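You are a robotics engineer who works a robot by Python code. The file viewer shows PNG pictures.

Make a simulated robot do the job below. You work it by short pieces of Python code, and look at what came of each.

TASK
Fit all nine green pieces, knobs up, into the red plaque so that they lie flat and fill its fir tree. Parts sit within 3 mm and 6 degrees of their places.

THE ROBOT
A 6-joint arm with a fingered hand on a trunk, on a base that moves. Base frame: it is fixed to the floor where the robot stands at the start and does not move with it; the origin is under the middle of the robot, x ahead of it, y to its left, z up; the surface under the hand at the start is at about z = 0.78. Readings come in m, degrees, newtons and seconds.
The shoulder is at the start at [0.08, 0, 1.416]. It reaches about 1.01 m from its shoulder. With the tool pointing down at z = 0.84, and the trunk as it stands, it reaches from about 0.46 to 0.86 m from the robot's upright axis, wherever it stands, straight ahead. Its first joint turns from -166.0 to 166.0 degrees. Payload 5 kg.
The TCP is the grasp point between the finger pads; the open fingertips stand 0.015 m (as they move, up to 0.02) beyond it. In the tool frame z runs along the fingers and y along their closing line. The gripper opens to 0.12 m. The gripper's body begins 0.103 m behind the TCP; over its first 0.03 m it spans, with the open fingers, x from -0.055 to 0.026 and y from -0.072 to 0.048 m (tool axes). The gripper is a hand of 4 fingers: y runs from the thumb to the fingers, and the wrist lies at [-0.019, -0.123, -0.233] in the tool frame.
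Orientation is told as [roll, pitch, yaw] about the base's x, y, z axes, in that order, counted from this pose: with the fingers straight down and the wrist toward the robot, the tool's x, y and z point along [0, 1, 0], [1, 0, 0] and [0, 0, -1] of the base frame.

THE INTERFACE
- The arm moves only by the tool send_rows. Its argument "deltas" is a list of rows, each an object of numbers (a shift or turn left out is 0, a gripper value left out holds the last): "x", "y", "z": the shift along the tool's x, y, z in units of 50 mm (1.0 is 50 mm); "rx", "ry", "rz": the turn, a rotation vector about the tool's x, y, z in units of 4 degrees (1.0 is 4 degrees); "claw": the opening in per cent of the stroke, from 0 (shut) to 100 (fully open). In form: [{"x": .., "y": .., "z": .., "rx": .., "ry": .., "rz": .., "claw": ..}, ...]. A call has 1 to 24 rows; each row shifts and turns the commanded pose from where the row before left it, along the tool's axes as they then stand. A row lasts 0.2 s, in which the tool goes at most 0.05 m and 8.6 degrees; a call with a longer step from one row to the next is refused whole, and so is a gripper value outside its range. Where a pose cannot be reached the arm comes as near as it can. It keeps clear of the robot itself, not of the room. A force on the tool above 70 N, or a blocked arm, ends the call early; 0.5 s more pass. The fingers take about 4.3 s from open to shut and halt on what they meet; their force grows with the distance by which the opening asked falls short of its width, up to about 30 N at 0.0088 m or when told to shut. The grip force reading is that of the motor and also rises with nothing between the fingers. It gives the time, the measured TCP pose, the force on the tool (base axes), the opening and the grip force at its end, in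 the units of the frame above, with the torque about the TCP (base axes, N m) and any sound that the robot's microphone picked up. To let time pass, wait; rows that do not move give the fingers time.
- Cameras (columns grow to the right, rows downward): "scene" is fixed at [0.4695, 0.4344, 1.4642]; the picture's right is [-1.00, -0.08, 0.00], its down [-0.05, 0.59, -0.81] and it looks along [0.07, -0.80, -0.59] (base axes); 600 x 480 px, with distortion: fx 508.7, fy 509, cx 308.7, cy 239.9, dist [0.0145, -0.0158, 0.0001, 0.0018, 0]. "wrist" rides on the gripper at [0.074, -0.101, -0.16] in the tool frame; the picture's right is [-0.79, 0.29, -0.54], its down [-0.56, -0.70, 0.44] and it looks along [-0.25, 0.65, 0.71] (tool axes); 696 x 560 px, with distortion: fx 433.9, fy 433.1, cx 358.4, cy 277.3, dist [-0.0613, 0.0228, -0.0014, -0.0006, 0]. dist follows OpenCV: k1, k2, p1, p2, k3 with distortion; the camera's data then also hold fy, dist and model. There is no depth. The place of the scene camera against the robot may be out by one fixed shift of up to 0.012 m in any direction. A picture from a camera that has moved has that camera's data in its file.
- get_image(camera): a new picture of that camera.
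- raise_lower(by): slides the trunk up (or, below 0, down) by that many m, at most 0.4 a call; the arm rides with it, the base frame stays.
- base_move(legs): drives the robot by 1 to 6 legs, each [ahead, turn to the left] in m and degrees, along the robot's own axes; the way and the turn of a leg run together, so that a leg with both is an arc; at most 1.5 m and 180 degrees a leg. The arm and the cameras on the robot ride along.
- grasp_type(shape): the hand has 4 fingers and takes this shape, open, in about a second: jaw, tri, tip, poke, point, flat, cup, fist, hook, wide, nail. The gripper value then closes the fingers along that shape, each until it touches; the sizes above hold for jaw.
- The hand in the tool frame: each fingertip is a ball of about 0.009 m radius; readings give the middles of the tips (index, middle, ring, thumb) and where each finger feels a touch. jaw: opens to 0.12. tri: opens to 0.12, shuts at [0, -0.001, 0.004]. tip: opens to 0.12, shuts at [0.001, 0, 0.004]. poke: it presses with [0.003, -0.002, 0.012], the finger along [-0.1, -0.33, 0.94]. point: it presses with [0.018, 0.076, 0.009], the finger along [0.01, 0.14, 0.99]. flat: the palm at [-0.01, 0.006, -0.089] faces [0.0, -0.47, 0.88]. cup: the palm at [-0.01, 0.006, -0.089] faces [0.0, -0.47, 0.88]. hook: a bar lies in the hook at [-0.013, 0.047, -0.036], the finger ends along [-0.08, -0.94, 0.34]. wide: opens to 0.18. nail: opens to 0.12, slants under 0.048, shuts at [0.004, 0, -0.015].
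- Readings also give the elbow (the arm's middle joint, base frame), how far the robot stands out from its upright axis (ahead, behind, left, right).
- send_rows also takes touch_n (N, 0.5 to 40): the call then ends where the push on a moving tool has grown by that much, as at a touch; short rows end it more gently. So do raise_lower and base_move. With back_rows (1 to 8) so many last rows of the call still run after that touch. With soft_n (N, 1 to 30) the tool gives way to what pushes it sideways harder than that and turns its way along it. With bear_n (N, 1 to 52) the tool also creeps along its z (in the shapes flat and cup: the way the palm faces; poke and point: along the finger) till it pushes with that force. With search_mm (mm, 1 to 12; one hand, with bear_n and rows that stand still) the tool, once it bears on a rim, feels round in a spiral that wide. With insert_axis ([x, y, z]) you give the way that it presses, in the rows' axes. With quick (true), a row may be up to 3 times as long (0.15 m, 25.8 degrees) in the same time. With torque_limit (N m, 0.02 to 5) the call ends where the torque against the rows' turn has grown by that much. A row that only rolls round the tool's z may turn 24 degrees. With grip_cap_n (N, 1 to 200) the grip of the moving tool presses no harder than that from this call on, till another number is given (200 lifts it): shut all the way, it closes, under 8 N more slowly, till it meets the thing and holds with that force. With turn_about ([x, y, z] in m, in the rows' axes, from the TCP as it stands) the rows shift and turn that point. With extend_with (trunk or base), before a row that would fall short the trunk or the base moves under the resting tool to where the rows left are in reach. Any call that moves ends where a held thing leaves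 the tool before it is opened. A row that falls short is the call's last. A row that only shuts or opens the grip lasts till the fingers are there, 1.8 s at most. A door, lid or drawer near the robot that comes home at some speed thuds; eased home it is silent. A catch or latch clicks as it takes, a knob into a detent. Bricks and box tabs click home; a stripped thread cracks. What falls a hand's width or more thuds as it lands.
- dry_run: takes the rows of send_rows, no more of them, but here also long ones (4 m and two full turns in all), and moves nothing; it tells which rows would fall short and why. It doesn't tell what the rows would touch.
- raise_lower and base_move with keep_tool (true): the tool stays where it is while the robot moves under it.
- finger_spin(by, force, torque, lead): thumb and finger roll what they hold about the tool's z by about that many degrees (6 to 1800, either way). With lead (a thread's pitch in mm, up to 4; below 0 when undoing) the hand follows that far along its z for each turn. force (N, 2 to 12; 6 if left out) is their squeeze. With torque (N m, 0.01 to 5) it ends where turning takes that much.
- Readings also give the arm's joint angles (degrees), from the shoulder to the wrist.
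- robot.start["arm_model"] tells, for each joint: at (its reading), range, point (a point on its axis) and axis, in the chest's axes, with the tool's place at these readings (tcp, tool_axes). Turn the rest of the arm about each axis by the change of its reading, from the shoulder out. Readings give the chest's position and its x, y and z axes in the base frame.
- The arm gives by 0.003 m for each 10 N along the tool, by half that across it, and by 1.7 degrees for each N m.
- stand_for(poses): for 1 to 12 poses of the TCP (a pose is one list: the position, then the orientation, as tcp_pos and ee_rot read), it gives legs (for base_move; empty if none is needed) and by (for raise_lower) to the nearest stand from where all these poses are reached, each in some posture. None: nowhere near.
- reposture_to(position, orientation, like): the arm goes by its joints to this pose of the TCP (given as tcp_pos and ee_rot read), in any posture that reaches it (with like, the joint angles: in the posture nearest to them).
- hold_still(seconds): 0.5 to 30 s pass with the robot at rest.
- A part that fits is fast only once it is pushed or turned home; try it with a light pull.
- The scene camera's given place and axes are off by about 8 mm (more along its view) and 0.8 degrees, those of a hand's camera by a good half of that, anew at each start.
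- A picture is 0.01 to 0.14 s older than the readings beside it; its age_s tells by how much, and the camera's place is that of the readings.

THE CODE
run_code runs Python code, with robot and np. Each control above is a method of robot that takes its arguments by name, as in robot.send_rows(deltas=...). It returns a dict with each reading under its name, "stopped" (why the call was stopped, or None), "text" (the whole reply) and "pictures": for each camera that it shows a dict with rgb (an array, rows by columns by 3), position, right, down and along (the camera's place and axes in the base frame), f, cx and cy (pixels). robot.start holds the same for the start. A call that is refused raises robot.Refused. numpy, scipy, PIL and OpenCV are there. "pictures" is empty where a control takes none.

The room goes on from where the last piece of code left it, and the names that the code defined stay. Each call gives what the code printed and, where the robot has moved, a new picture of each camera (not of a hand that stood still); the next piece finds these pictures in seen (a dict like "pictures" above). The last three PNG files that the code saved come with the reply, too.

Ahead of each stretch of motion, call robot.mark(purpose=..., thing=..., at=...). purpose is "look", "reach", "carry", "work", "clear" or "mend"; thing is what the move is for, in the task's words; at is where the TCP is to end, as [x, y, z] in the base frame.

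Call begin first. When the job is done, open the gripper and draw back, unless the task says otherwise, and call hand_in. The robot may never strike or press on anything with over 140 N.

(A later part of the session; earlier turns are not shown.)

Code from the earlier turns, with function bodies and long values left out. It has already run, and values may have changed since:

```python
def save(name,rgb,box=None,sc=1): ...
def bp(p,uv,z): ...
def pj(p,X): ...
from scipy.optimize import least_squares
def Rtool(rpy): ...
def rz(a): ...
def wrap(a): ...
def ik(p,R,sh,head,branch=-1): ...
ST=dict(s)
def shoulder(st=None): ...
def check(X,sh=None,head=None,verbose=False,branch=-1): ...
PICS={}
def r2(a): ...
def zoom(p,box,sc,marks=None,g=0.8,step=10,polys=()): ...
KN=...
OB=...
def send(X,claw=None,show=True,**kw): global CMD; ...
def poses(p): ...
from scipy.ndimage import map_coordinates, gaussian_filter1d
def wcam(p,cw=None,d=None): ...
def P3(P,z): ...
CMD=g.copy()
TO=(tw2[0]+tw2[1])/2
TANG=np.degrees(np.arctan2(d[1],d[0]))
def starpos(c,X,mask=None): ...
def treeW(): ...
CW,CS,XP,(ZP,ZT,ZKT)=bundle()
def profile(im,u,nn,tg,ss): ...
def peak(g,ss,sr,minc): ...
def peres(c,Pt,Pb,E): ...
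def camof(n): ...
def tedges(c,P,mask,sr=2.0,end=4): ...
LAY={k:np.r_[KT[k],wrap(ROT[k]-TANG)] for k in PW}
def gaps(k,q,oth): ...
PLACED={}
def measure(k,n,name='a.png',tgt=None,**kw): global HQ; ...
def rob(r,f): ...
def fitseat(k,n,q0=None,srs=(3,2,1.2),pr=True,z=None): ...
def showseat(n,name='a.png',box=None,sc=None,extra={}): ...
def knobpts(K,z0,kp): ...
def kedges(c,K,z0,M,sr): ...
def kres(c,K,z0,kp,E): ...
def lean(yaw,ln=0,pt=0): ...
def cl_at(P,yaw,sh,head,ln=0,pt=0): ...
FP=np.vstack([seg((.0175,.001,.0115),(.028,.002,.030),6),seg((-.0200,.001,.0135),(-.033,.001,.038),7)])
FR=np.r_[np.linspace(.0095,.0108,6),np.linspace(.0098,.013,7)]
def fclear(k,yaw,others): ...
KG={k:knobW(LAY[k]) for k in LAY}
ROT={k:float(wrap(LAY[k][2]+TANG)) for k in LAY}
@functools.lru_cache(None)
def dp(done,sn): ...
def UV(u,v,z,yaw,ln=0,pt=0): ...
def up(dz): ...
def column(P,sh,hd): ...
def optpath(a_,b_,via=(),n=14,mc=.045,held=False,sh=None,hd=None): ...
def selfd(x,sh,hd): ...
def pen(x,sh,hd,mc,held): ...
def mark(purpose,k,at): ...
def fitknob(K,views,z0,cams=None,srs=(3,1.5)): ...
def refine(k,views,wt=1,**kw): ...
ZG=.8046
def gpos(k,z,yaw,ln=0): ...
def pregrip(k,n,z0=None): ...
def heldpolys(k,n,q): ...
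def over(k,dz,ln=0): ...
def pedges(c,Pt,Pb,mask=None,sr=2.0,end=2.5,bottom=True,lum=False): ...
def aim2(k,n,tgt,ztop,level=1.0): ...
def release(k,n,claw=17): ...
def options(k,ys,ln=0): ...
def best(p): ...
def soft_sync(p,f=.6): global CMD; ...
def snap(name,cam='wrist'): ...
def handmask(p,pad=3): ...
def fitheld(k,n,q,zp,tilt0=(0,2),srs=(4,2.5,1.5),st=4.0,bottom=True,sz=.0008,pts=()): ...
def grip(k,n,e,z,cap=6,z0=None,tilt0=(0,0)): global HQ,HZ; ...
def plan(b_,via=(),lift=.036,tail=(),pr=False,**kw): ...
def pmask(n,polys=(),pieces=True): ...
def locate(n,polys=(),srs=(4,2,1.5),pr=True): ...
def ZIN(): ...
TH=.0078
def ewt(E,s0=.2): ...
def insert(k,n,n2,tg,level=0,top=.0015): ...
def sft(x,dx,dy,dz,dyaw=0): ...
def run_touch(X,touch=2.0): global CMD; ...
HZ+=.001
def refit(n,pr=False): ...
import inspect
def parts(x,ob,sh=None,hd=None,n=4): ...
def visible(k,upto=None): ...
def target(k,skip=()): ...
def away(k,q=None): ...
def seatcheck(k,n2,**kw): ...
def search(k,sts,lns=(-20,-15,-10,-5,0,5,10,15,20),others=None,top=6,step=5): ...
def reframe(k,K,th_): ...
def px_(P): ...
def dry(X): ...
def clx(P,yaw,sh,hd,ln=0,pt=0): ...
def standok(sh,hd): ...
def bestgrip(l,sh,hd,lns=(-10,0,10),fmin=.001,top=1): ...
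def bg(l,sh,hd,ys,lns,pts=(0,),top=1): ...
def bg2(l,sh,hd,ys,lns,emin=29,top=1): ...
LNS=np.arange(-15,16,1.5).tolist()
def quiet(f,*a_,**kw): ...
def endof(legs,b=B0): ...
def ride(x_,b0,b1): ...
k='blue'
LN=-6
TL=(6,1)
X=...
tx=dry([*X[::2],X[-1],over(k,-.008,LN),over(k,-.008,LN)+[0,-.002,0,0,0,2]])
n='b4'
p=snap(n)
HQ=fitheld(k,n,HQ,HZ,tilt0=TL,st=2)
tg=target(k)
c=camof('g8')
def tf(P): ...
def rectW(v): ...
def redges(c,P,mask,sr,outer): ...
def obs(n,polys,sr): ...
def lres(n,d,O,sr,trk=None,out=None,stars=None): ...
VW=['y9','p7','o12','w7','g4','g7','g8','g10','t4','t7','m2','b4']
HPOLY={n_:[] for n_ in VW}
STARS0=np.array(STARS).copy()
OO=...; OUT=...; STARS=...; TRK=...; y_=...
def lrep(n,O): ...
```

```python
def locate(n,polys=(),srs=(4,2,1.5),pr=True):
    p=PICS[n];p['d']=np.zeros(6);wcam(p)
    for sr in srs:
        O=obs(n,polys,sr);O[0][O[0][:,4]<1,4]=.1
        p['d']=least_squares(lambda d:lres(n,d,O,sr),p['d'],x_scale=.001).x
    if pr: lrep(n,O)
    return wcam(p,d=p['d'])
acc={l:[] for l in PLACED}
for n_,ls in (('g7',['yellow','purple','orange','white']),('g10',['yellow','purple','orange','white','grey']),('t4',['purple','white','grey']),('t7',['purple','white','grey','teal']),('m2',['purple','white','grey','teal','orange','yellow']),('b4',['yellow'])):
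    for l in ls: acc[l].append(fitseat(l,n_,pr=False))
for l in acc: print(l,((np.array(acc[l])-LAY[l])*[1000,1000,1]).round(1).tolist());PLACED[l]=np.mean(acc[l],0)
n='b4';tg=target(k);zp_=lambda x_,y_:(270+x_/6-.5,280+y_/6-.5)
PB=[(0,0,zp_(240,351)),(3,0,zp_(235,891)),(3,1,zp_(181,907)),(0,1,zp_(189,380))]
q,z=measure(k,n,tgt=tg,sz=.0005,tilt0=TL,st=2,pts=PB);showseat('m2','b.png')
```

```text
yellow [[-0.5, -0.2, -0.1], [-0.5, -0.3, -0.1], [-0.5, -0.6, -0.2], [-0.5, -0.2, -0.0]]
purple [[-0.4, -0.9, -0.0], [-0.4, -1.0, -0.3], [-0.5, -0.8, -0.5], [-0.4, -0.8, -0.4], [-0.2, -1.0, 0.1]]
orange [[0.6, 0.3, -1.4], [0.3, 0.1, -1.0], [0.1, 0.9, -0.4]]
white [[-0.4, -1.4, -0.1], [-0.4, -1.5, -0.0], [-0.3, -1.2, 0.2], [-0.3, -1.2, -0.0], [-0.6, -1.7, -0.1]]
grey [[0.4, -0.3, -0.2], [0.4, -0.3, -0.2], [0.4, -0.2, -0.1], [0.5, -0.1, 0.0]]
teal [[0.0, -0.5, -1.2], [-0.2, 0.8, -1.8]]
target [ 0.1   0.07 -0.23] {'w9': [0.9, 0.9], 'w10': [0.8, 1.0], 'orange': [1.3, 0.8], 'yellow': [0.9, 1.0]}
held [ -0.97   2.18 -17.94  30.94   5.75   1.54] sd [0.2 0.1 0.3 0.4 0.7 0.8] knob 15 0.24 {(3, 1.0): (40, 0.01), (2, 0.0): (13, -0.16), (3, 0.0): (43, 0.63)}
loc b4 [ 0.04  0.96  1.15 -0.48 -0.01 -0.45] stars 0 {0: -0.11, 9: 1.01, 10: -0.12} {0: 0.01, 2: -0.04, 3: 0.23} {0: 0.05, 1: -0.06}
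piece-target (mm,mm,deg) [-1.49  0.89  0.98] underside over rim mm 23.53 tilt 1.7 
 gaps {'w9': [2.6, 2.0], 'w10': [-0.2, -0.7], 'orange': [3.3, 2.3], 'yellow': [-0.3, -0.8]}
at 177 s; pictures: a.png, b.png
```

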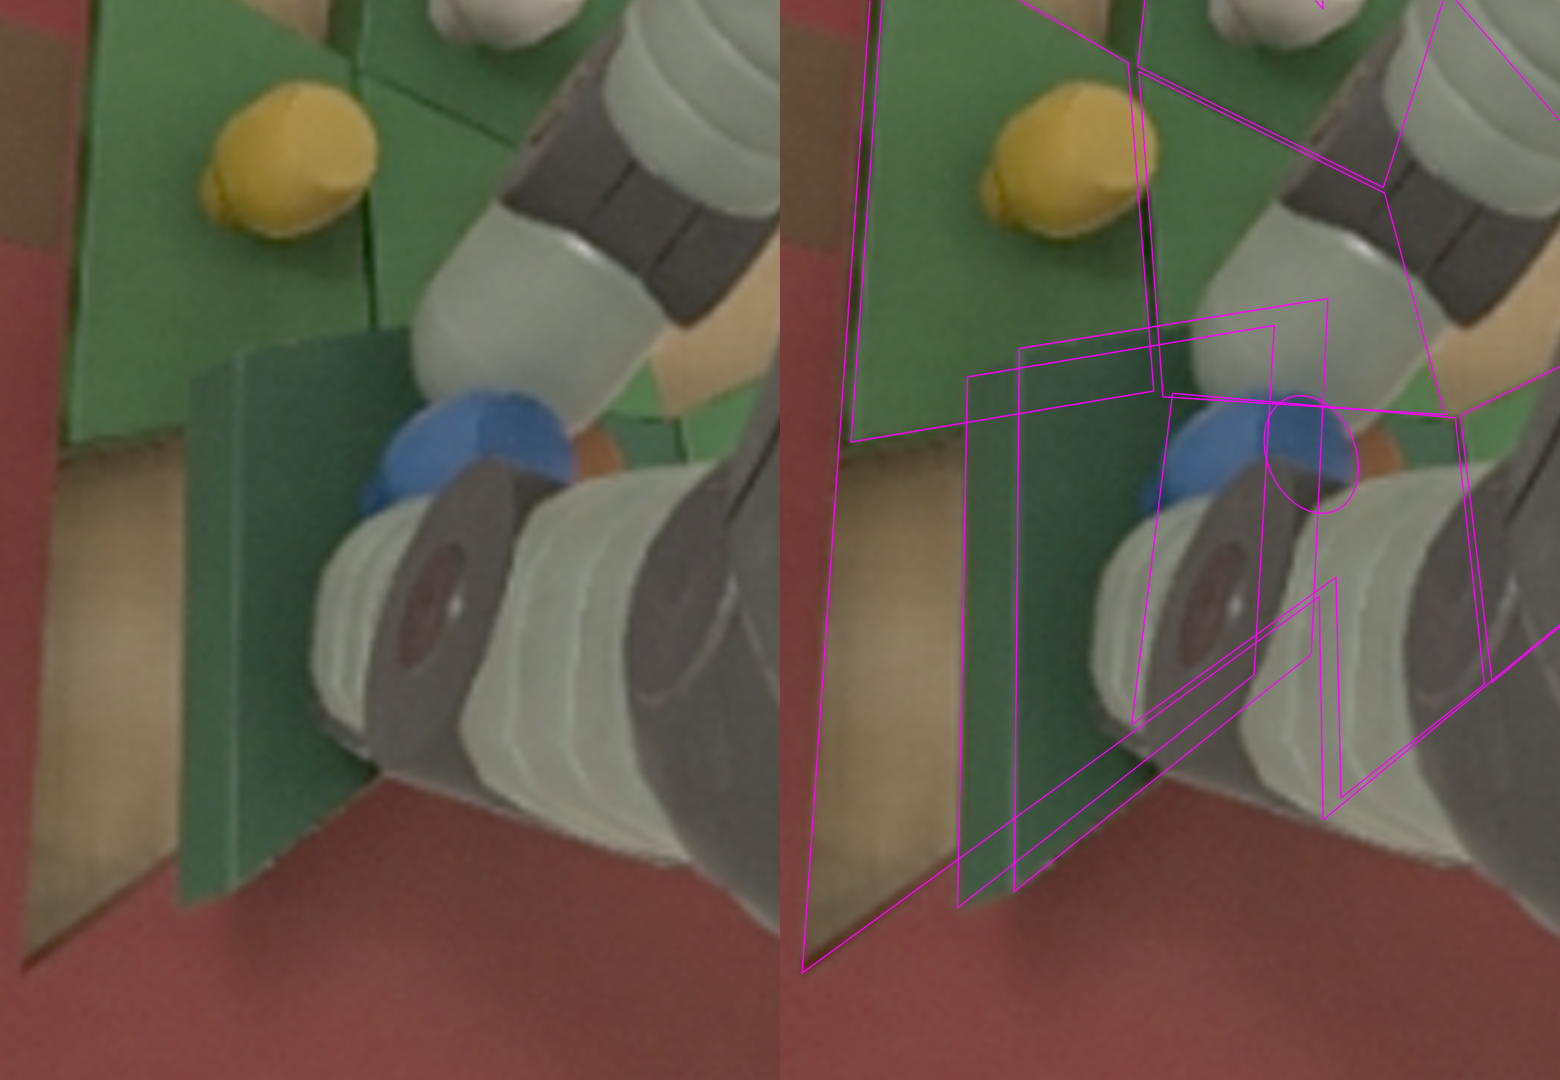

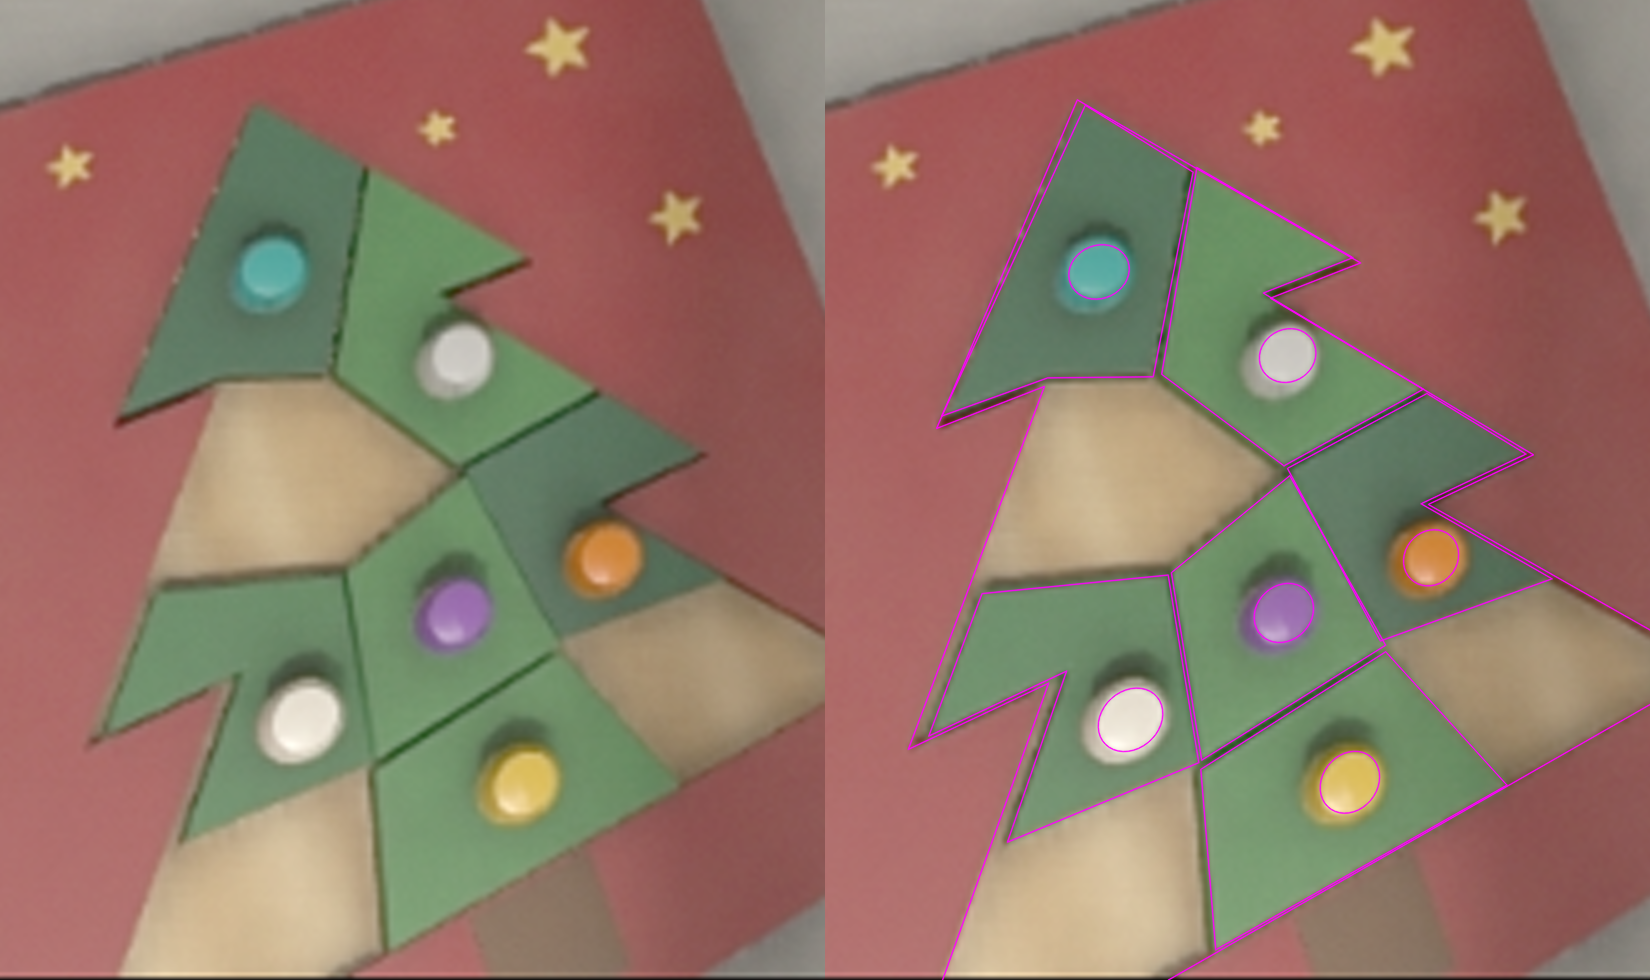

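```python
t1=tg+[-.0006,-.001,0];print(gaps(k,t1,PLACED))
X=[aim2(k,n,t1,ZP+TH+h/1000,level=.5) for h in (19,14.5,10,6,3.6,2.1,1.3)]
print(X[-1]);assert check(X)
r=run_touch(X);n='b5';p=snap(n);poses(p);q,z=measure(k,n,tgt=tg,sz=.0005,tilt0=TL,st=2)
```

```text
{'w9': [0.5, 0.5], 'w10': [0.2, 0.4], 'orange': [1.7, 1.3], 'yellow': [1.6, 1.7]}
[ 0.4793 -0.7719  0.8227 -5.9981 -0.8369 55.5609]
rows 7 clear (0.051, 'glue', 5) limits ok True qmin [  78.   29.    0.   32.   30.  -95. -144.] qmax [  78.   32.    0.   41.   30.  -90. -141.]
179.0 None [-0.1, 0.2, -0.3] [[0.001, 0.0064, 0.0051], None, None, [0.0015, -0.0073, 0.0037]]
 cmd [ 0.4793 -0.7719  0.8227 -5.9981 -0.8369 55.5609] 
 tcp [ 0.4792 -0.7702  0.8241 -5.9    -0.5    55.5   ] 
 cam [ 0.4789 -0.771   0.8244 -5.8088 -0.5439 55.4901] 
 fk  [ 0.4786 -0.7706  0.8245 -5.8812 -0.494  55.5645]
held [ -1.5    2.26 -17.39  30.67   5.31   2.01] sd [0.3 0.2 0.4 0.8 1.1 1.4] knob 15 0.22 {(3, 1.0): (33, 0.01), (2, 0.0): (12, -0.01), (3, 0.0): (43, 0.54)}
loc b5 [ 0.2  -0.05 -1.48 -0.65 -0.02 -0.4 ] stars 0 {0: -0.13, 10: -0.16} {0: -0.02, 2: -0.04, 3: 0.13} {0: 0.07, 1: 0.01}
piece-target (mm,mm,deg) [-0.88 -1.23 -0.42] underside over rim mm 3.18 tilt 1.6 
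 gaps {'w9': [0.4, 0.7], 'w10': [-0.3, 0.2], 'orange': [1.8, 1.6], 'yellow': [1.7, 2.0]}
at 179 s; pictures: scene, wrist, a.png
```

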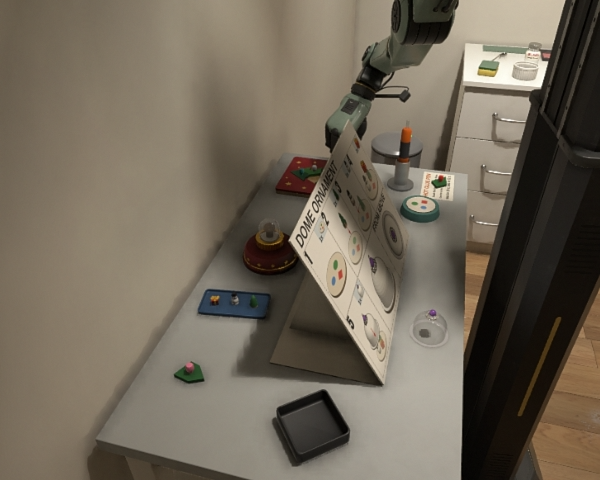

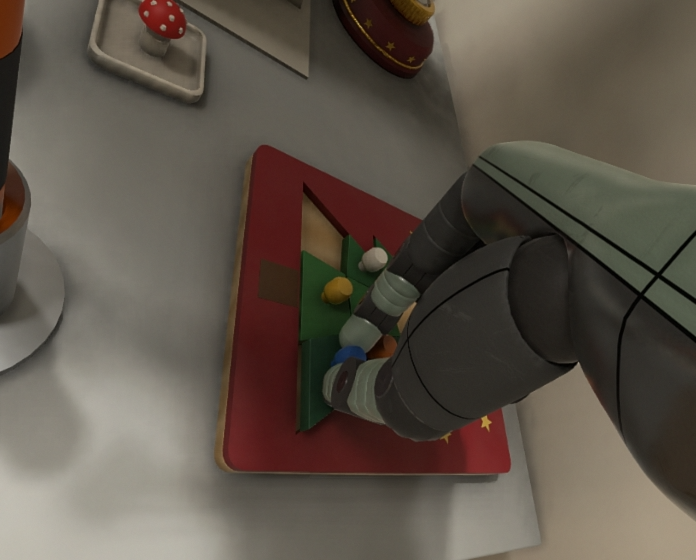

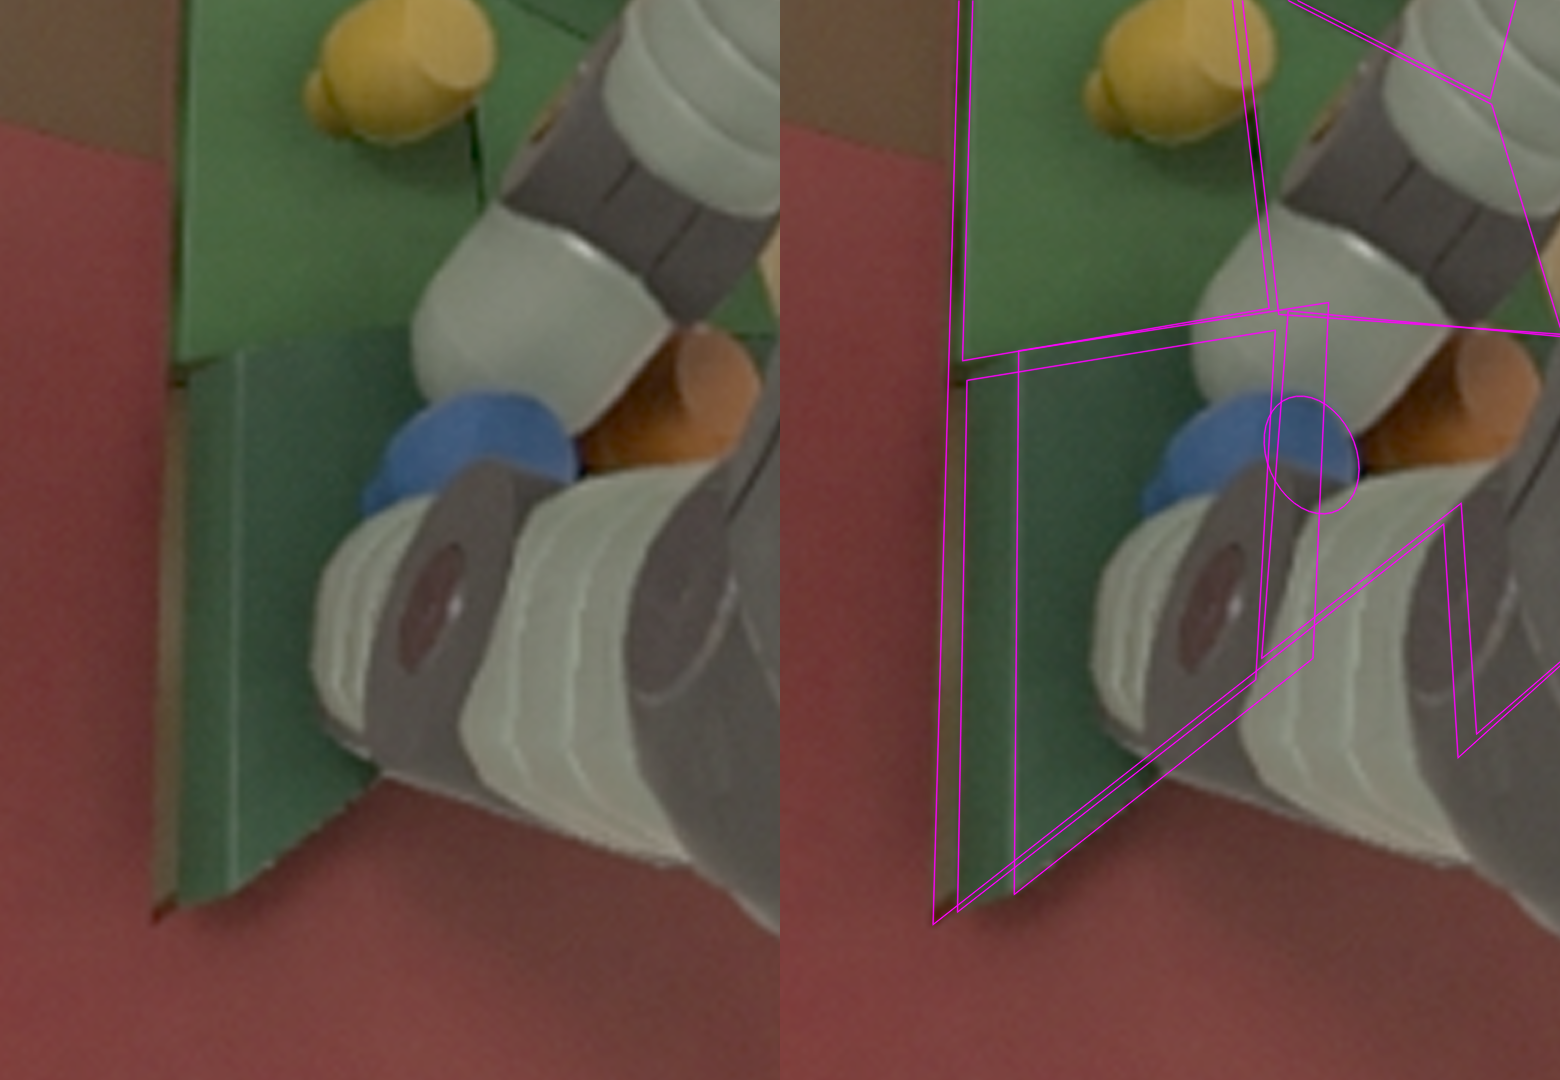

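```python
x0=CMD.copy();X=[sft(x0,.1,.1,-1.2,.1),sft(x0,.25,.3,-2.1,.2),sft(x0,.8,1.0,-2.4,.3)]+[sft(x0,.8,1.0,-d,.3) for d in (3.1,4,5.2,6.5,7.7,8.7,9.5,10.1)]
r=run_touch(X);q=seatcheck(k,'b6',tilt0=TL,st=2)
```

```text
181.8 stopped in row 11: the force on the tool changed by as much as was asked; the commanded pose now lies on the row's line, as far along as the tool got [0.4, 0.6, 1.3] [[0.0012, 0.0069, 0.0063], None, None, [0.0015, -0.0068, 0.0036]]
loc b6 [ 0.18 -0.   -0.7  -0.12  0.09 -0.36] stars 0 {0: -0.12, 10: -0.09} {0: -0.08, 2: -0.12, 3: 0.04} {0: 0.09, 1: 0.03}
top over seated height mm -0.1
yellow [-0.67 -0.4   0.11] purple [-0.39 -0.93 -0.23] orange [ 0.35  0.42 -0.91] white [-0.31 -0.71 -0.39] grey [ 0.43 -0.21 -0.12] teal [-0.08  0.15 -1.5 ] 
seat blue [ 0.09 -0.45 -0.55] sd [0.1  0.09 0.26] {0: (11, 0.03), 2: (4, 0.03), 3: (44, -0.0)} 
     {'w9': [0.5, 0.7], 'w10': [0.6, 1.1], 'orange': [1.1, 0.8], 'yellow': [1.3, 1.6]}
at 182 s; pictures: scene, wrist, a.png
```

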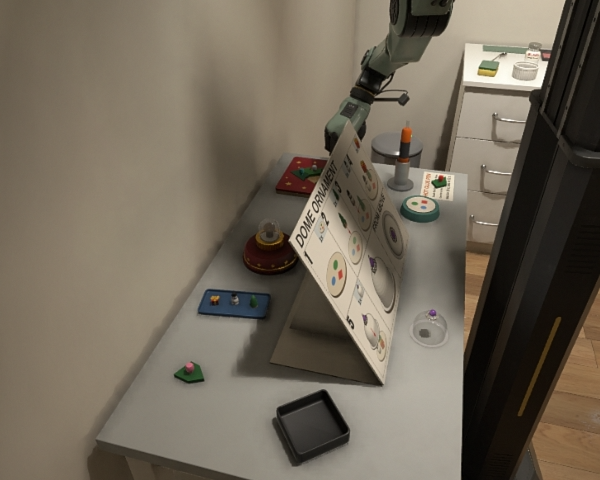

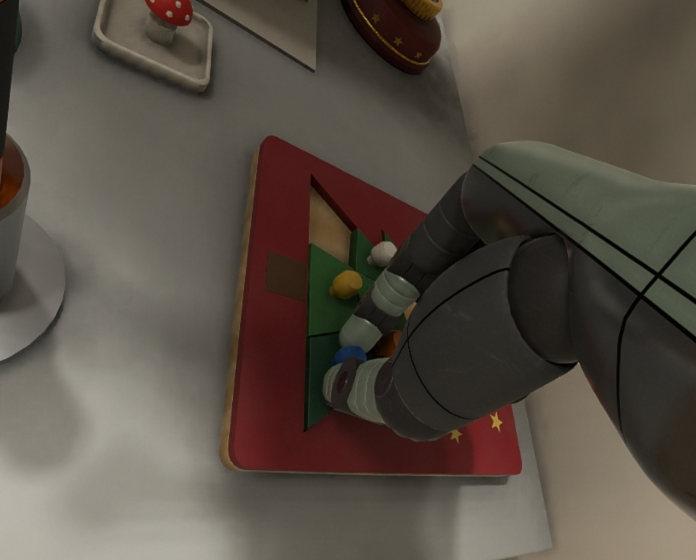

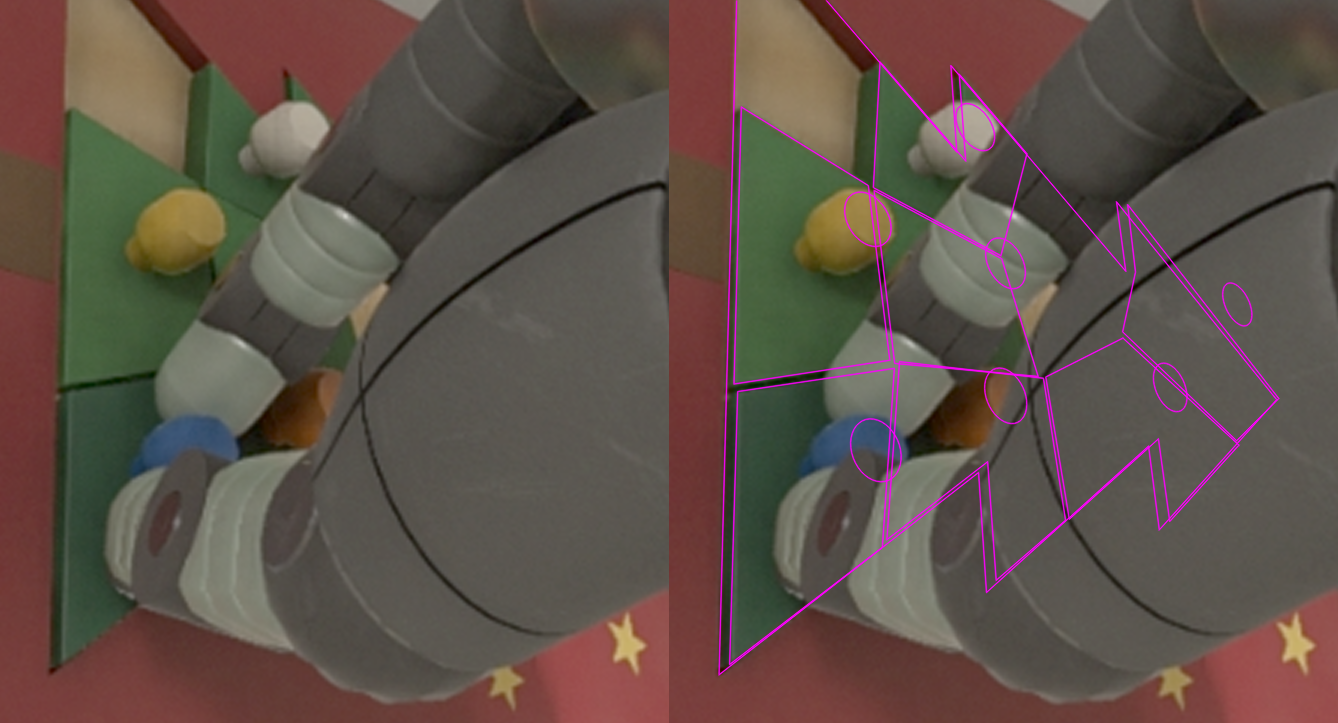

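```python
PLACED[k]=q;release(k,'b7',claw=16)
k='red';sh,hd=shoulder()
print(*bg2(k,sh,hd,range(-10,21,3),LNS,top=6),sep='\n')
YW=133;LN=-9
parts(gpos(k,ZG,YW,LN),'glue');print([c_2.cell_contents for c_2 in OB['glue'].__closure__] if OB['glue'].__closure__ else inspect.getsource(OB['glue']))
X=plan(gpos(k,.89,YW,LN),[UV(.57,-.64,.96,70),UV(.48,-.58,1.0,95),UV(.38,-.62,.98,120)],pr=True,mc=.05)
```

```text
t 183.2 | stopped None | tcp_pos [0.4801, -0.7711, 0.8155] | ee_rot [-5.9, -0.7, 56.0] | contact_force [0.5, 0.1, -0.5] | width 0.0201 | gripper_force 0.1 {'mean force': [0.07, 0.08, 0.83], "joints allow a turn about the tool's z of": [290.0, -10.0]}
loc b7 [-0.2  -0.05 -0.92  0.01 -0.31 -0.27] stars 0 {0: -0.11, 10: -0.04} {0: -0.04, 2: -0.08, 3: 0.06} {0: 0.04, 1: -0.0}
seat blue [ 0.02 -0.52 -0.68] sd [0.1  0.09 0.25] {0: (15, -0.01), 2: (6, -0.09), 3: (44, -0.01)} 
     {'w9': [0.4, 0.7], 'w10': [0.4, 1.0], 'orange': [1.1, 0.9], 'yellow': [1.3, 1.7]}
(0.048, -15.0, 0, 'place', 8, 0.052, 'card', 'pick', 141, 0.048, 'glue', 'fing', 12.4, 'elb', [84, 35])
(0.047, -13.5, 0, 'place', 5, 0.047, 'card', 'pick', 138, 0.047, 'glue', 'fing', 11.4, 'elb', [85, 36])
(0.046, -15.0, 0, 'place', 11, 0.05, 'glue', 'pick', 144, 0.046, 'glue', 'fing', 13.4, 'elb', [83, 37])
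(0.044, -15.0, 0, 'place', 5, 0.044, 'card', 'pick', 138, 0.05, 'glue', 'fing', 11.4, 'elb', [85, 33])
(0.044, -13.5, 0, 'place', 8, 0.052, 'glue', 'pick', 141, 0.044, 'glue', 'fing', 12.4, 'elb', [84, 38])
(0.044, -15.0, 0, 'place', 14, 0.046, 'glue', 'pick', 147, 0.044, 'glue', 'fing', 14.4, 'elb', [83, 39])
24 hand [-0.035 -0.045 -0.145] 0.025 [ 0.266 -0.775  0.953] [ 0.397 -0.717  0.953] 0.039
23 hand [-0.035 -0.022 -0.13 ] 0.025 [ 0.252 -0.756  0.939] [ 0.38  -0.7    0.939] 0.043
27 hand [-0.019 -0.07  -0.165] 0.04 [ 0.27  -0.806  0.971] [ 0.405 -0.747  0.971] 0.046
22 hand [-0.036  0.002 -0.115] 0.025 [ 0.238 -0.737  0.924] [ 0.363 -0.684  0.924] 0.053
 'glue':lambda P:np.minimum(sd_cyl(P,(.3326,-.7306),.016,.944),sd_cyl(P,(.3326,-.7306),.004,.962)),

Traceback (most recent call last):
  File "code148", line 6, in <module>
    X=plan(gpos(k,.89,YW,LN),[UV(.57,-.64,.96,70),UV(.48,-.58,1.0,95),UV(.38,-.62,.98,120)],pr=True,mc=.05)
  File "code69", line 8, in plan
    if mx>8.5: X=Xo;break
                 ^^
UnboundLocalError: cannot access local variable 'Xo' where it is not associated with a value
at 183 s; pictures: scene, wrist, a.png
```

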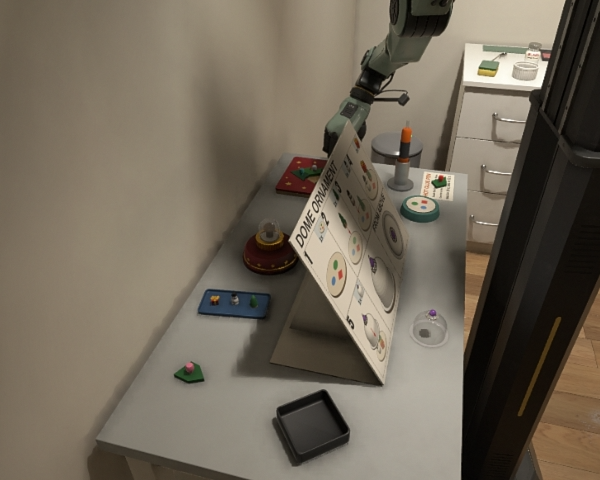

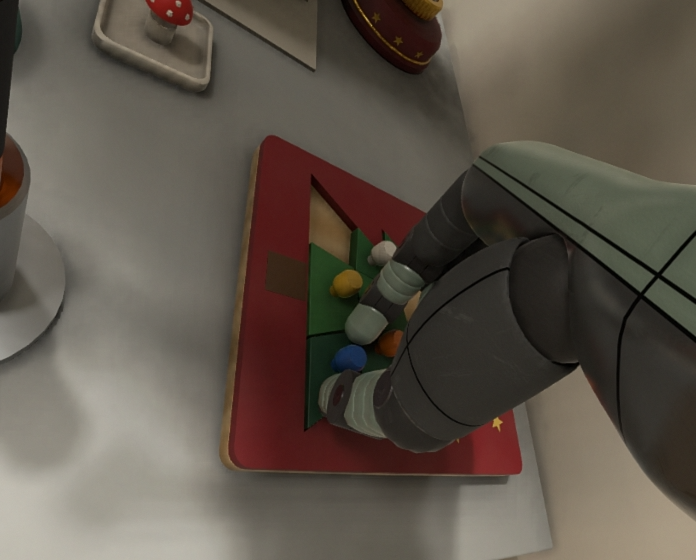

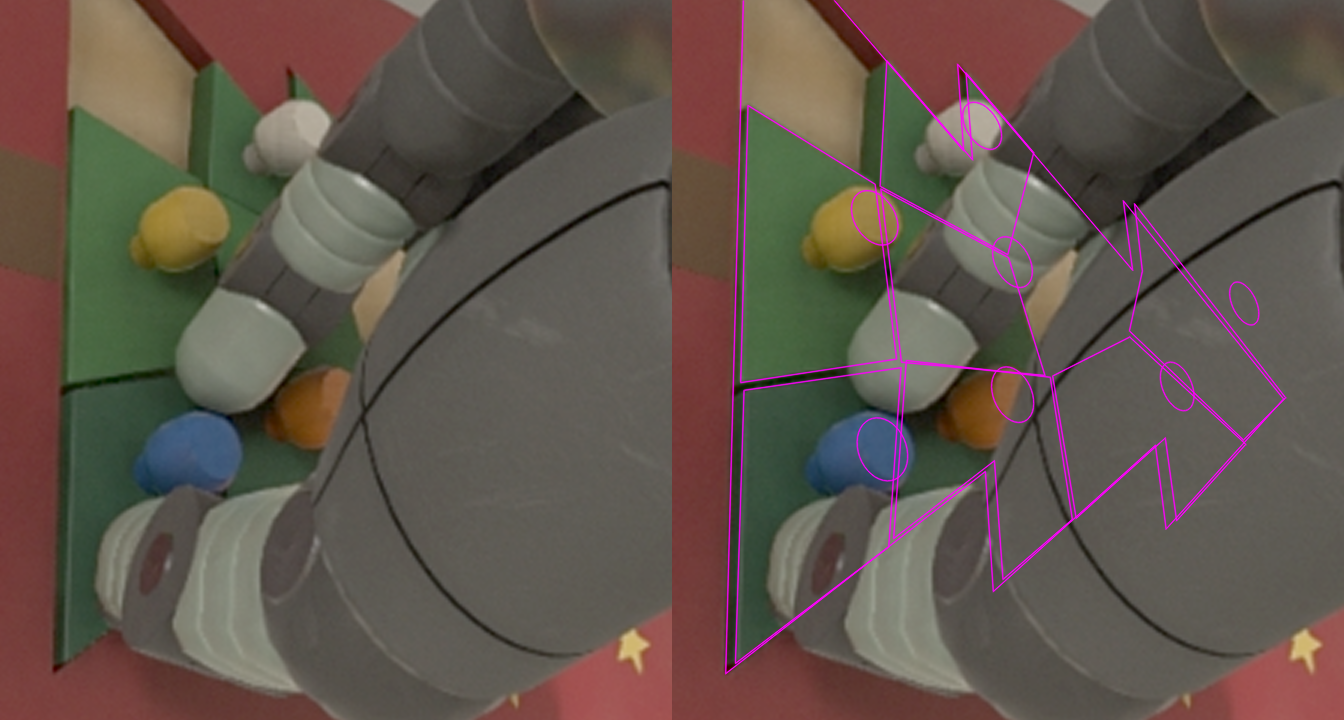

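```python
for y_ in range(-180,180,10):
    fc=fclear('red',y_,PLACED)
    best_=None
    for ln in range(-20,21,4):
        a_=clx(np.r_[KN[k],.8046],y_-ROT[k],sh,hd,ln);b_=clx(np.r_[KG[k],.814],y_,sh,hd,ln)
        o=(round(min(a_[0],b_[0]),3),ln,round(a_[0],3),a_[1],round(b_[0],3),b_[1])
        if best_ is None or o[0]>best_[0]: best_=o
    if best_[0]>-1:
        ln=best_[1];qa=ik(np.r_[KN[k],.8046],Rtool([ln,0,y_-ROT[k]]),sh,hd)[0];qb=ik(np.r_[KG[k],.814],Rtool([ln,0,y_]),sh,hd)[0]
        print('place',y_,'pick',round(float(wrap(y_-ROT[k]))),'fing',round(fc*1000),best_,'q0,q6',qa[[0,6]].round(),qb[[0,6]].round())
    else: print('place',y_,None)
```

```text
place -180 pick -47 fing 7 (0.025, -16, 0.025, 'glue', 0.026, 'wall') q0,q6 [113. -89.] [ 50. 125.]
place -170 pick -37 fing 10 (0.018, -20, 0.021, 'glue', 0.018, 'wall') q0,q6 [ 115. -103.] [ 49. 115.]
place -160 pick -27 fing 14 (0.016, -20, 0.021, 'glue', 0.016, 'card') q0,q6 [ 117. -114.] [ 46. 108.]
place -150 pick -17 fing 18 (0.003, -20, 0.02, 'glue', 0.003, 'card') q0,q6 [ 118. -122.] [ 44. 100.]
place -140 pick -7 fing 18 (-0.005, -20, 0.022, 'glue', -0.005, 'card') q0,q6 [ 119. -131.] [43. 93.]
place -130 pick 3 fing 14 (-0.011, -20, 0.027, 'glue', -0.011, 'card') q0,q6 [ 119. -138.] [41. 86.]
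place -120 pick 13 fing 11 (-0.021, -20, 0.03, 'glue', -0.021, 'card') q0,q6 [ 118. -146.] [40. 78.]
place -110 pick 23 fing 9 (-0.025, -16, 0.026, 'glue', -0.025, 'card') q0,q6 [ 116. -150.] [40. 72.]
place -100 pick 33 fing 8 (-0.031, -20, 0.027, 'glue', -0.031, 'card') q0,q6 [ 116. -161.] [39. 63.]
place -90 pick 43 fing 9 (-0.03, 0, 0.016, 'glue', -0.03, 'card') q0,q6 [ 106. -154.] [51. 51.]
place -80 pick 53 fing 6 (-0.026, -4, 0.019, 'glue', -0.026, 'card') q0,q6 [ 105. -164.] [52. 38.]
place -70 None
place -60 None
place -50 None
place -40 None
place -30 pick 103 fing 0 (0.02, 4, 0.022, 'glue', 0.02, 'card') q0,q6 [ 90. 169.] [ 77. -60.]
place -20 pick 113 fing 3 (0.025, 0, 0.028, 'glue', 0.025, 'card') q0,q6 [ 90. 158.] [ 77. -71.]
place -10 pick 123 fing 6 (0.034, -4, 0.034, 'glue', 0.035, 'card') q0,q6 [ 90. 147.] [ 77. -81.]
place 0 pick 133 fing 10 (0.038, -12, 0.047, 'glue', 0.038, 'card') q0,q6 [ 90. 134.] [ 77. -95.]
place 10 pick 143 fing 13 (0.049, -16, 0.049, 'glue', 0.053, 'glue') q0,q6 [ 89. 125.] [  78. -107.]
place 20 pick 153 fing 16 (0.044, -20, 0.051, 'glue', 0.044, 'glue') q0,q6 [ 88. 116.] [  80. -120.]
place 30 pick 163 fing 19 (0.031, -20, 0.039, 'glue', 0.031, 'glue') q0,q6 [ 86. 108.] [  81. -128.]
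place 40 pick 173 fing 19 (0.025, -20, 0.026, 'glue', 0.025, 'glue') q0,q6 [ 84. 100.] [  81. -135.]
place 50 pick -177 fing 15 (0.009, -20, 0.013, 'glue', 0.009, 'glue') q0,q6 [83. 92.] [  80. -143.]
place 60 pick -167 fing 12 (0.011, 12, 0.011, 'glue', 0.052, 'glue') q0,q6 [ 84. 100.] [  68. -128.]
place 70 pick -157 fing 9 (0.01, 8, 0.01, 'glue', 0.056, 'glue') q0,q6 [86. 87.] [  67. -137.]
place 80 pick -147 fing 7 (0.006, 4, 0.006, 'glue', 0.061, 'glue') q0,q6 [88. 74.] [  66. -147.]
place 90 pick -137 fing 7 (0.009, 12, 0.009, 'glue', 0.067, 'wall') q0,q6 [96. 57.] [  60. -148.]
place 100 pick -127 fing 8 (0.023, 12, 0.023, 'glue', 0.049, 'wall') q0,q6 [101.  35.] [  57. -155.]
place 110 pick -117 fing 4 (0.035, 12, 0.04, 'glue', 0.035, 'wall') q0,q6 [106.  10.] [  55. -162.]
place 120 pick -107 fing 1 (0.024, 12, 0.054, 'glue', 0.024, 'wall') q0,q6 [110. -12.] [  52. -168.]
place 130 pick -97 fing -2 (0.04, -8, 0.04, 'glue', 0.054, 'card') q0,q6 [99. -1.] [ 59. 168.]
place 140 pick -87 fing -3 (0.045, -8, 0.045, 'glue', 0.047, 'card') q0,q6 [103. -23.] [ 56. 160.]
place 150 pick -77 fing -2 (0.039, -12, 0.039, 'glue', 0.047, 'card') q0,q6 [104. -39.] [ 56. 150.]
place 160 pick -67 fing 0 (0.038, -12, 0.038, 'glue', 0.038, 'card') q0,q6 [108. -59.] [ 53. 142.]
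place 170 pick -57 fing 3 (0.029, -12, 0.034, 'glue', 0.029, 'card') q0,q6 [111. -75.] [ 51. 135.]
at 183 s; pictures: none, as the robot has not moved
```

```python
k='pink'
def fclear2(k,yaw,op=0.):
    P=FP.copy();P[:6,0]+=op-.0045;P[6:,0]-=op-.006;P=P@rz(np.radians(yaw-TANG)).T+[*LAY[k][:2],0];o={}
    for l in PLACED:
        d=np.hypot(np.linalg.norm(P[:,:2]-PLACED[l][:2],axis=1),np.maximum(P[:,2]-.013,0))-FR-.007
        if d.min()<.007: o[l]=(round(float(d.min())*1000,1),'idx' if d.argmin()<6 else 'th')
    return o
for y_ in (-10,-7,-5,-3,0,3): print(y_,fclear2(k,y_),fclear2(k,y_,.003))
for y_ in (-7,-5,-3):
    for ln in (1,2,3,4,5,6): print(*bg(k,sh,hd,[y_],[ln]))
YW=-85;LN=3.5
X=plan(gpos(k,.88,YW,LN),[UV(.65,-.55,.92,35,-7,6),UV(.675,-.36,.98,10,-5,15),UV(.677,-.18,.995,-20,-2,12),UV(.69,-.03,.97,-60,0,5)],tail=[gpos(k,.855,YW,LN)],pr=True,mc=.05,n=18)
```

```text
-10 {'purple': (6.8, 'th'), 'teal': (3.0, 'idx')} {'purple': (5.0, 'th'), 'white': (5.8, 'th'), 'teal': (0.6, 'idx')}
-7 {'purple': (6.1, 'th'), 'teal': (3.4, 'idx')} {'purple': (4.2, 'th'), 'white': (6.5, 'th'), 'teal': (1.2, 'idx')}
-5 {'purple': (5.7, 'th'), 'teal': (3.8, 'idx')} {'purple': (3.7, 'th'), 'white': (6.9, 'th'), 'teal': (1.7, 'idx')}
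-3 {'purple': (5.3, 'th'), 'teal': (4.2, 'idx')} {'purple': (3.3, 'th'), 'teal': (2.1, 'idx')}
0 {'purple': (4.8, 'th'), 'teal': (4.8, 'idx')} {'purple': (2.7, 'th'), 'teal': (2.9, 'idx')}
3 {'purple': (4.4, 'th'), 'teal': (5.5, 'idx')} {'purple': (2.2, 'th'), 'teal': (3.7, 'idx')}
(-1, 1, 0, 'place', -7, 0.056, 'card', 'pick', -88, -1, 'ik', 'fing', 0.3, 'elb', None)
(-1, 2, 0, 'place', -7, 0.057, 'card', 'pick', -88, -1, 'ik', 'fing', 0.3, 'elb', None)
(-1, 3, 0, 'place', -7, 0.058, 'card', 'pick', -88, -1, 'ik', 'fing', 0.3, 'elb', None)
(-1, 4, 0, 'place', -7, 0.059, 'card', 'pick', -88, -1, 'ik', 'fing', 0.3, 'elb', None)
(0.028, 5, 0, 'place', -7, 0.06, 'card', 'pick', -88, 0.028, 'wall', 'fing', 0.3, 'elb', [66, 26])
(0.031, 6, 0, 'place', -7, 0.061, 'card', 'pick', -88, 0.031, 'wall', 'fing', 0.3, 'elb', [65, 28])
(-1, 1, 0, 'place', -5, 0.057, 'card', 'pick', -86, -1, 'ik', 'fing', 0.8, 'elb', None)
(-1, 2, 0, 'place', -5, 0.058, 'card', 'pick', -86, -1, 'ik', 'fing', 0.8, 'elb', None)
(0.026, 3, 0, 'place', -5, 0.058, 'card', 'pick', -86, 0.026, 'wall', 'fing', 0.8, 'elb', [67, 26])
(0.029, 4, 0, 'place', -5, 0.059, 'card', 'pick', -86, 0.029, 'wall', 'fing', 0.8, 'elb', [66, 28])
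(0.029, 5, 0, 'place', -5, 0.061, 'card', 'pick', -86, 0.029, 'card', 'fing', 0.8, 'elb', [65, 30])
(0.025, 6, 0, 'place', -5, 0.062, 'card', 'pick', -86, 0.025, 'card', 'fing', 0.8, 'elb', [64, 31])
(-1, 1, 0, 'place', -3, 0.057, 'card', 'pick', -84, -1, 'ik', 'fing', 0.3, 'elb', None)
(0.027, 2, 0, 'place', -3, 0.058, 'card', 'pick', -84, 0.027, 'wall', 'fing', 0.3, 'elb', [67, 27])
(0.03, 3, 0, 'place', -3, 0.059, 'card', 'pick', -84, 0.03, 'wall', 'fing', 0.3, 'elb', [66, 29])
(0.027, 4, 0, 'place', -3, 0.06, 'card', 'pick', -84, 0.027, 'card', 'fing', 0.3, 'elb', [65, 31])
(0.023, 5, 0, 'place', -3, 0.062, 'card', 'pick', -84, 0.023, 'card', 'fing', 0.3, 'elb', [64, 32])
(0.02, 6, 0, 'place', -3, 0.063, 'card', 'pick', -84, 0.02, 'card', 'fing', 0.3, 'elb', [63, 34])
rows 24 clear (0.031, 'wall', 22) limits ok True qmin [ -46.  -13.    0.   32.  -31. -109. -144.] qmax [ 78.  32.   0. 125.  33. -89. 133.]
every row is in reach
clr [49, 56, 63, 52, 64, 67, 60, 42, 57, 53, 50, 50, 49, 49, 49, 50, 50, 52, 55, 58, 48, 36, 31, 31] cam 0.054
[[  0.607  -0.676   0.821  -5.998  -0.837  55.861]
 [  0.607  -0.676   0.846  -5.998  -0.837  55.861]
 [  0.629  -0.616   0.875  -5.18    2.58   44.049]
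 [  0.653  -0.539   0.909  -4.634   7.142  29.346]
 [  0.669  -0.46    0.944  -3.637  11.695  15.155]
 [  0.678  -0.376   0.971  -2.754  15.613   0.773]
 [  0.682  -0.29    0.987  -2.448  17.91  -14.198]
 [  0.684  -0.203   0.989  -2.134  16.302 -29.859]
 [  0.691  -0.124   0.982  -1.501  12.579 -45.289]
 [  0.7    -0.053   0.964  -0.31    8.262 -60.532]
 [  0.71    0.005   0.925   1.694   3.507 -75.556]
 [  0.72    0.032   0.868   3.5     0.    -85.   ]]
at 183 s; pictures: scene, wrist
```

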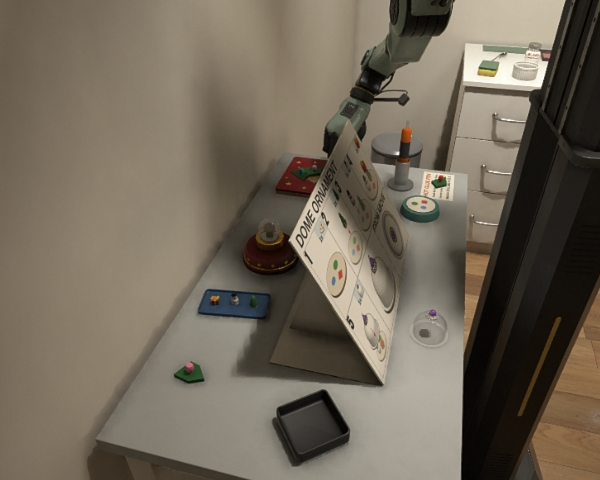

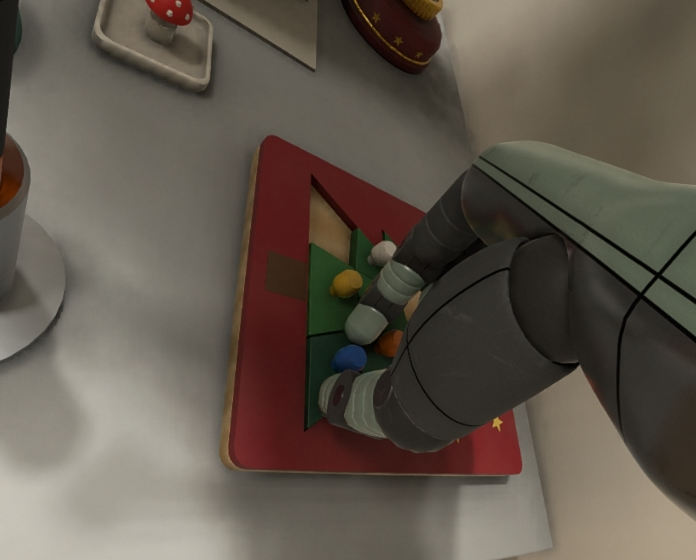

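```python
for y_ in (-1.5,0,1.5):
    for ln in (-1,0,1,2,3): print(*bg(k,sh,hd,[y_],[ln]))
YW=-82.3;LN=1
X=plan(gpos(k,.88,YW,LN),[UV(.65,-.55,.92,35,-7,6),UV(.675,-.36,.98,10,-5,15),UV(.677,-.18,.995,-20,-2,12),UV(.69,-.03,.97,-60,0,5)],tail=[gpos(k,.855,YW,LN)],mc=.05,n=18)
print(dry([*X[1::2],gpos(k,ZG-.002,YW,LN)]))
```

```text
(-1, -1, 0, 'place', -1.5, 0.056, 'card', 'pick', -83, -1, 'ik', 'fing', -0.1, 'elb', None)
(-1, 0, 0, 'place', -1.5, 0.057, 'card', 'pick', -83, -1, 'ik', 'fing', -0.1, 'elb', None)
(0.028, 1, 0, 'place', -1.5, 0.058, 'card', 'pick', -83, 0.028, 'wall', 'fing', -0.1, 'elb', [67, 27])
(0.031, 2, 0, 'place', -1.5, 0.059, 'card', 'pick', -83, 0.031, 'wall', 'fing', -0.1, 'elb', [66, 29])
(0.027, 3, 0, 'place', -1.5, 0.06, 'card', 'pick', -83, 0.027, 'card', 'fing', -0.1, 'elb', [66, 31])
(-1, -1, 0, 'place', 0, 0.057, 'card', 'pick', -81, -1, 'ik', 'fing', -0.4, 'elb', None)
(0.028, 0, 0, 'place', 0, 0.057, 'card', 'pick', -81, 0.028, 'wall', 'fing', -0.4, 'elb', [68, 27])
(0.031, 1, 0, 'place', 0, 0.058, 'card', 'pick', -81, 0.031, 'card', 'fing', -0.4, 'elb', [67, 29])
(0.027, 2, 0, 'place', 0, 0.059, 'card', 'pick', -81, 0.027, 'card', 'fing', -0.4, 'elb', [66, 31])
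(0.023, 3, 0, 'place', 0, 0.06, 'card', 'pick', -81, 0.023, 'card', 'fing', -0.4, 'elb', [65, 33])
(0.029, -1, 0, 'place', 1.5, 0.057, 'card', 'pick', -80, 0.029, 'wall', 'fing', -0.7, 'elb', [68, 27])
(0.031, 0, 0, 'place', 1.5, 0.058, 'card', 'pick', -80, 0.031, 'card', 'fing', -0.7, 'elb', [67, 29])
(0.027, 1, 0, 'place', 1.5, 0.059, 'card', 'pick', -80, 0.027, 'card', 'fing', -0.7, 'elb', [66, 31])
(0.023, 2, 0, 'place', 1.5, 0.06, 'card', 'pick', -80, 0.023, 'card', 'fing', -0.7, 'elb', [65, 33])
(0.019, 3, 0, 'place', 1.5, 0.061, 'card', 'pick', -80, 0.019, 'card', 'fing', -0.7, 'elb', [64, 35])
rows 23 clear (0.029, 'wall', 21) limits ok True qmin [ -46.  -13.    0.   32.  -31. -109. -144.] qmax [ 78.  32.   0. 125.  33. -89. 129.]
every row is in reach
clr [49, 56, 63, 52, 67, 66, 59, 43, 57, 51, 49, 50, 49, 49, 49, 50, 51, 53, 55, 49, 35, 29, 29] cam 0.054
every row is in reach
at 183 s; pictures: scene, wrist
```

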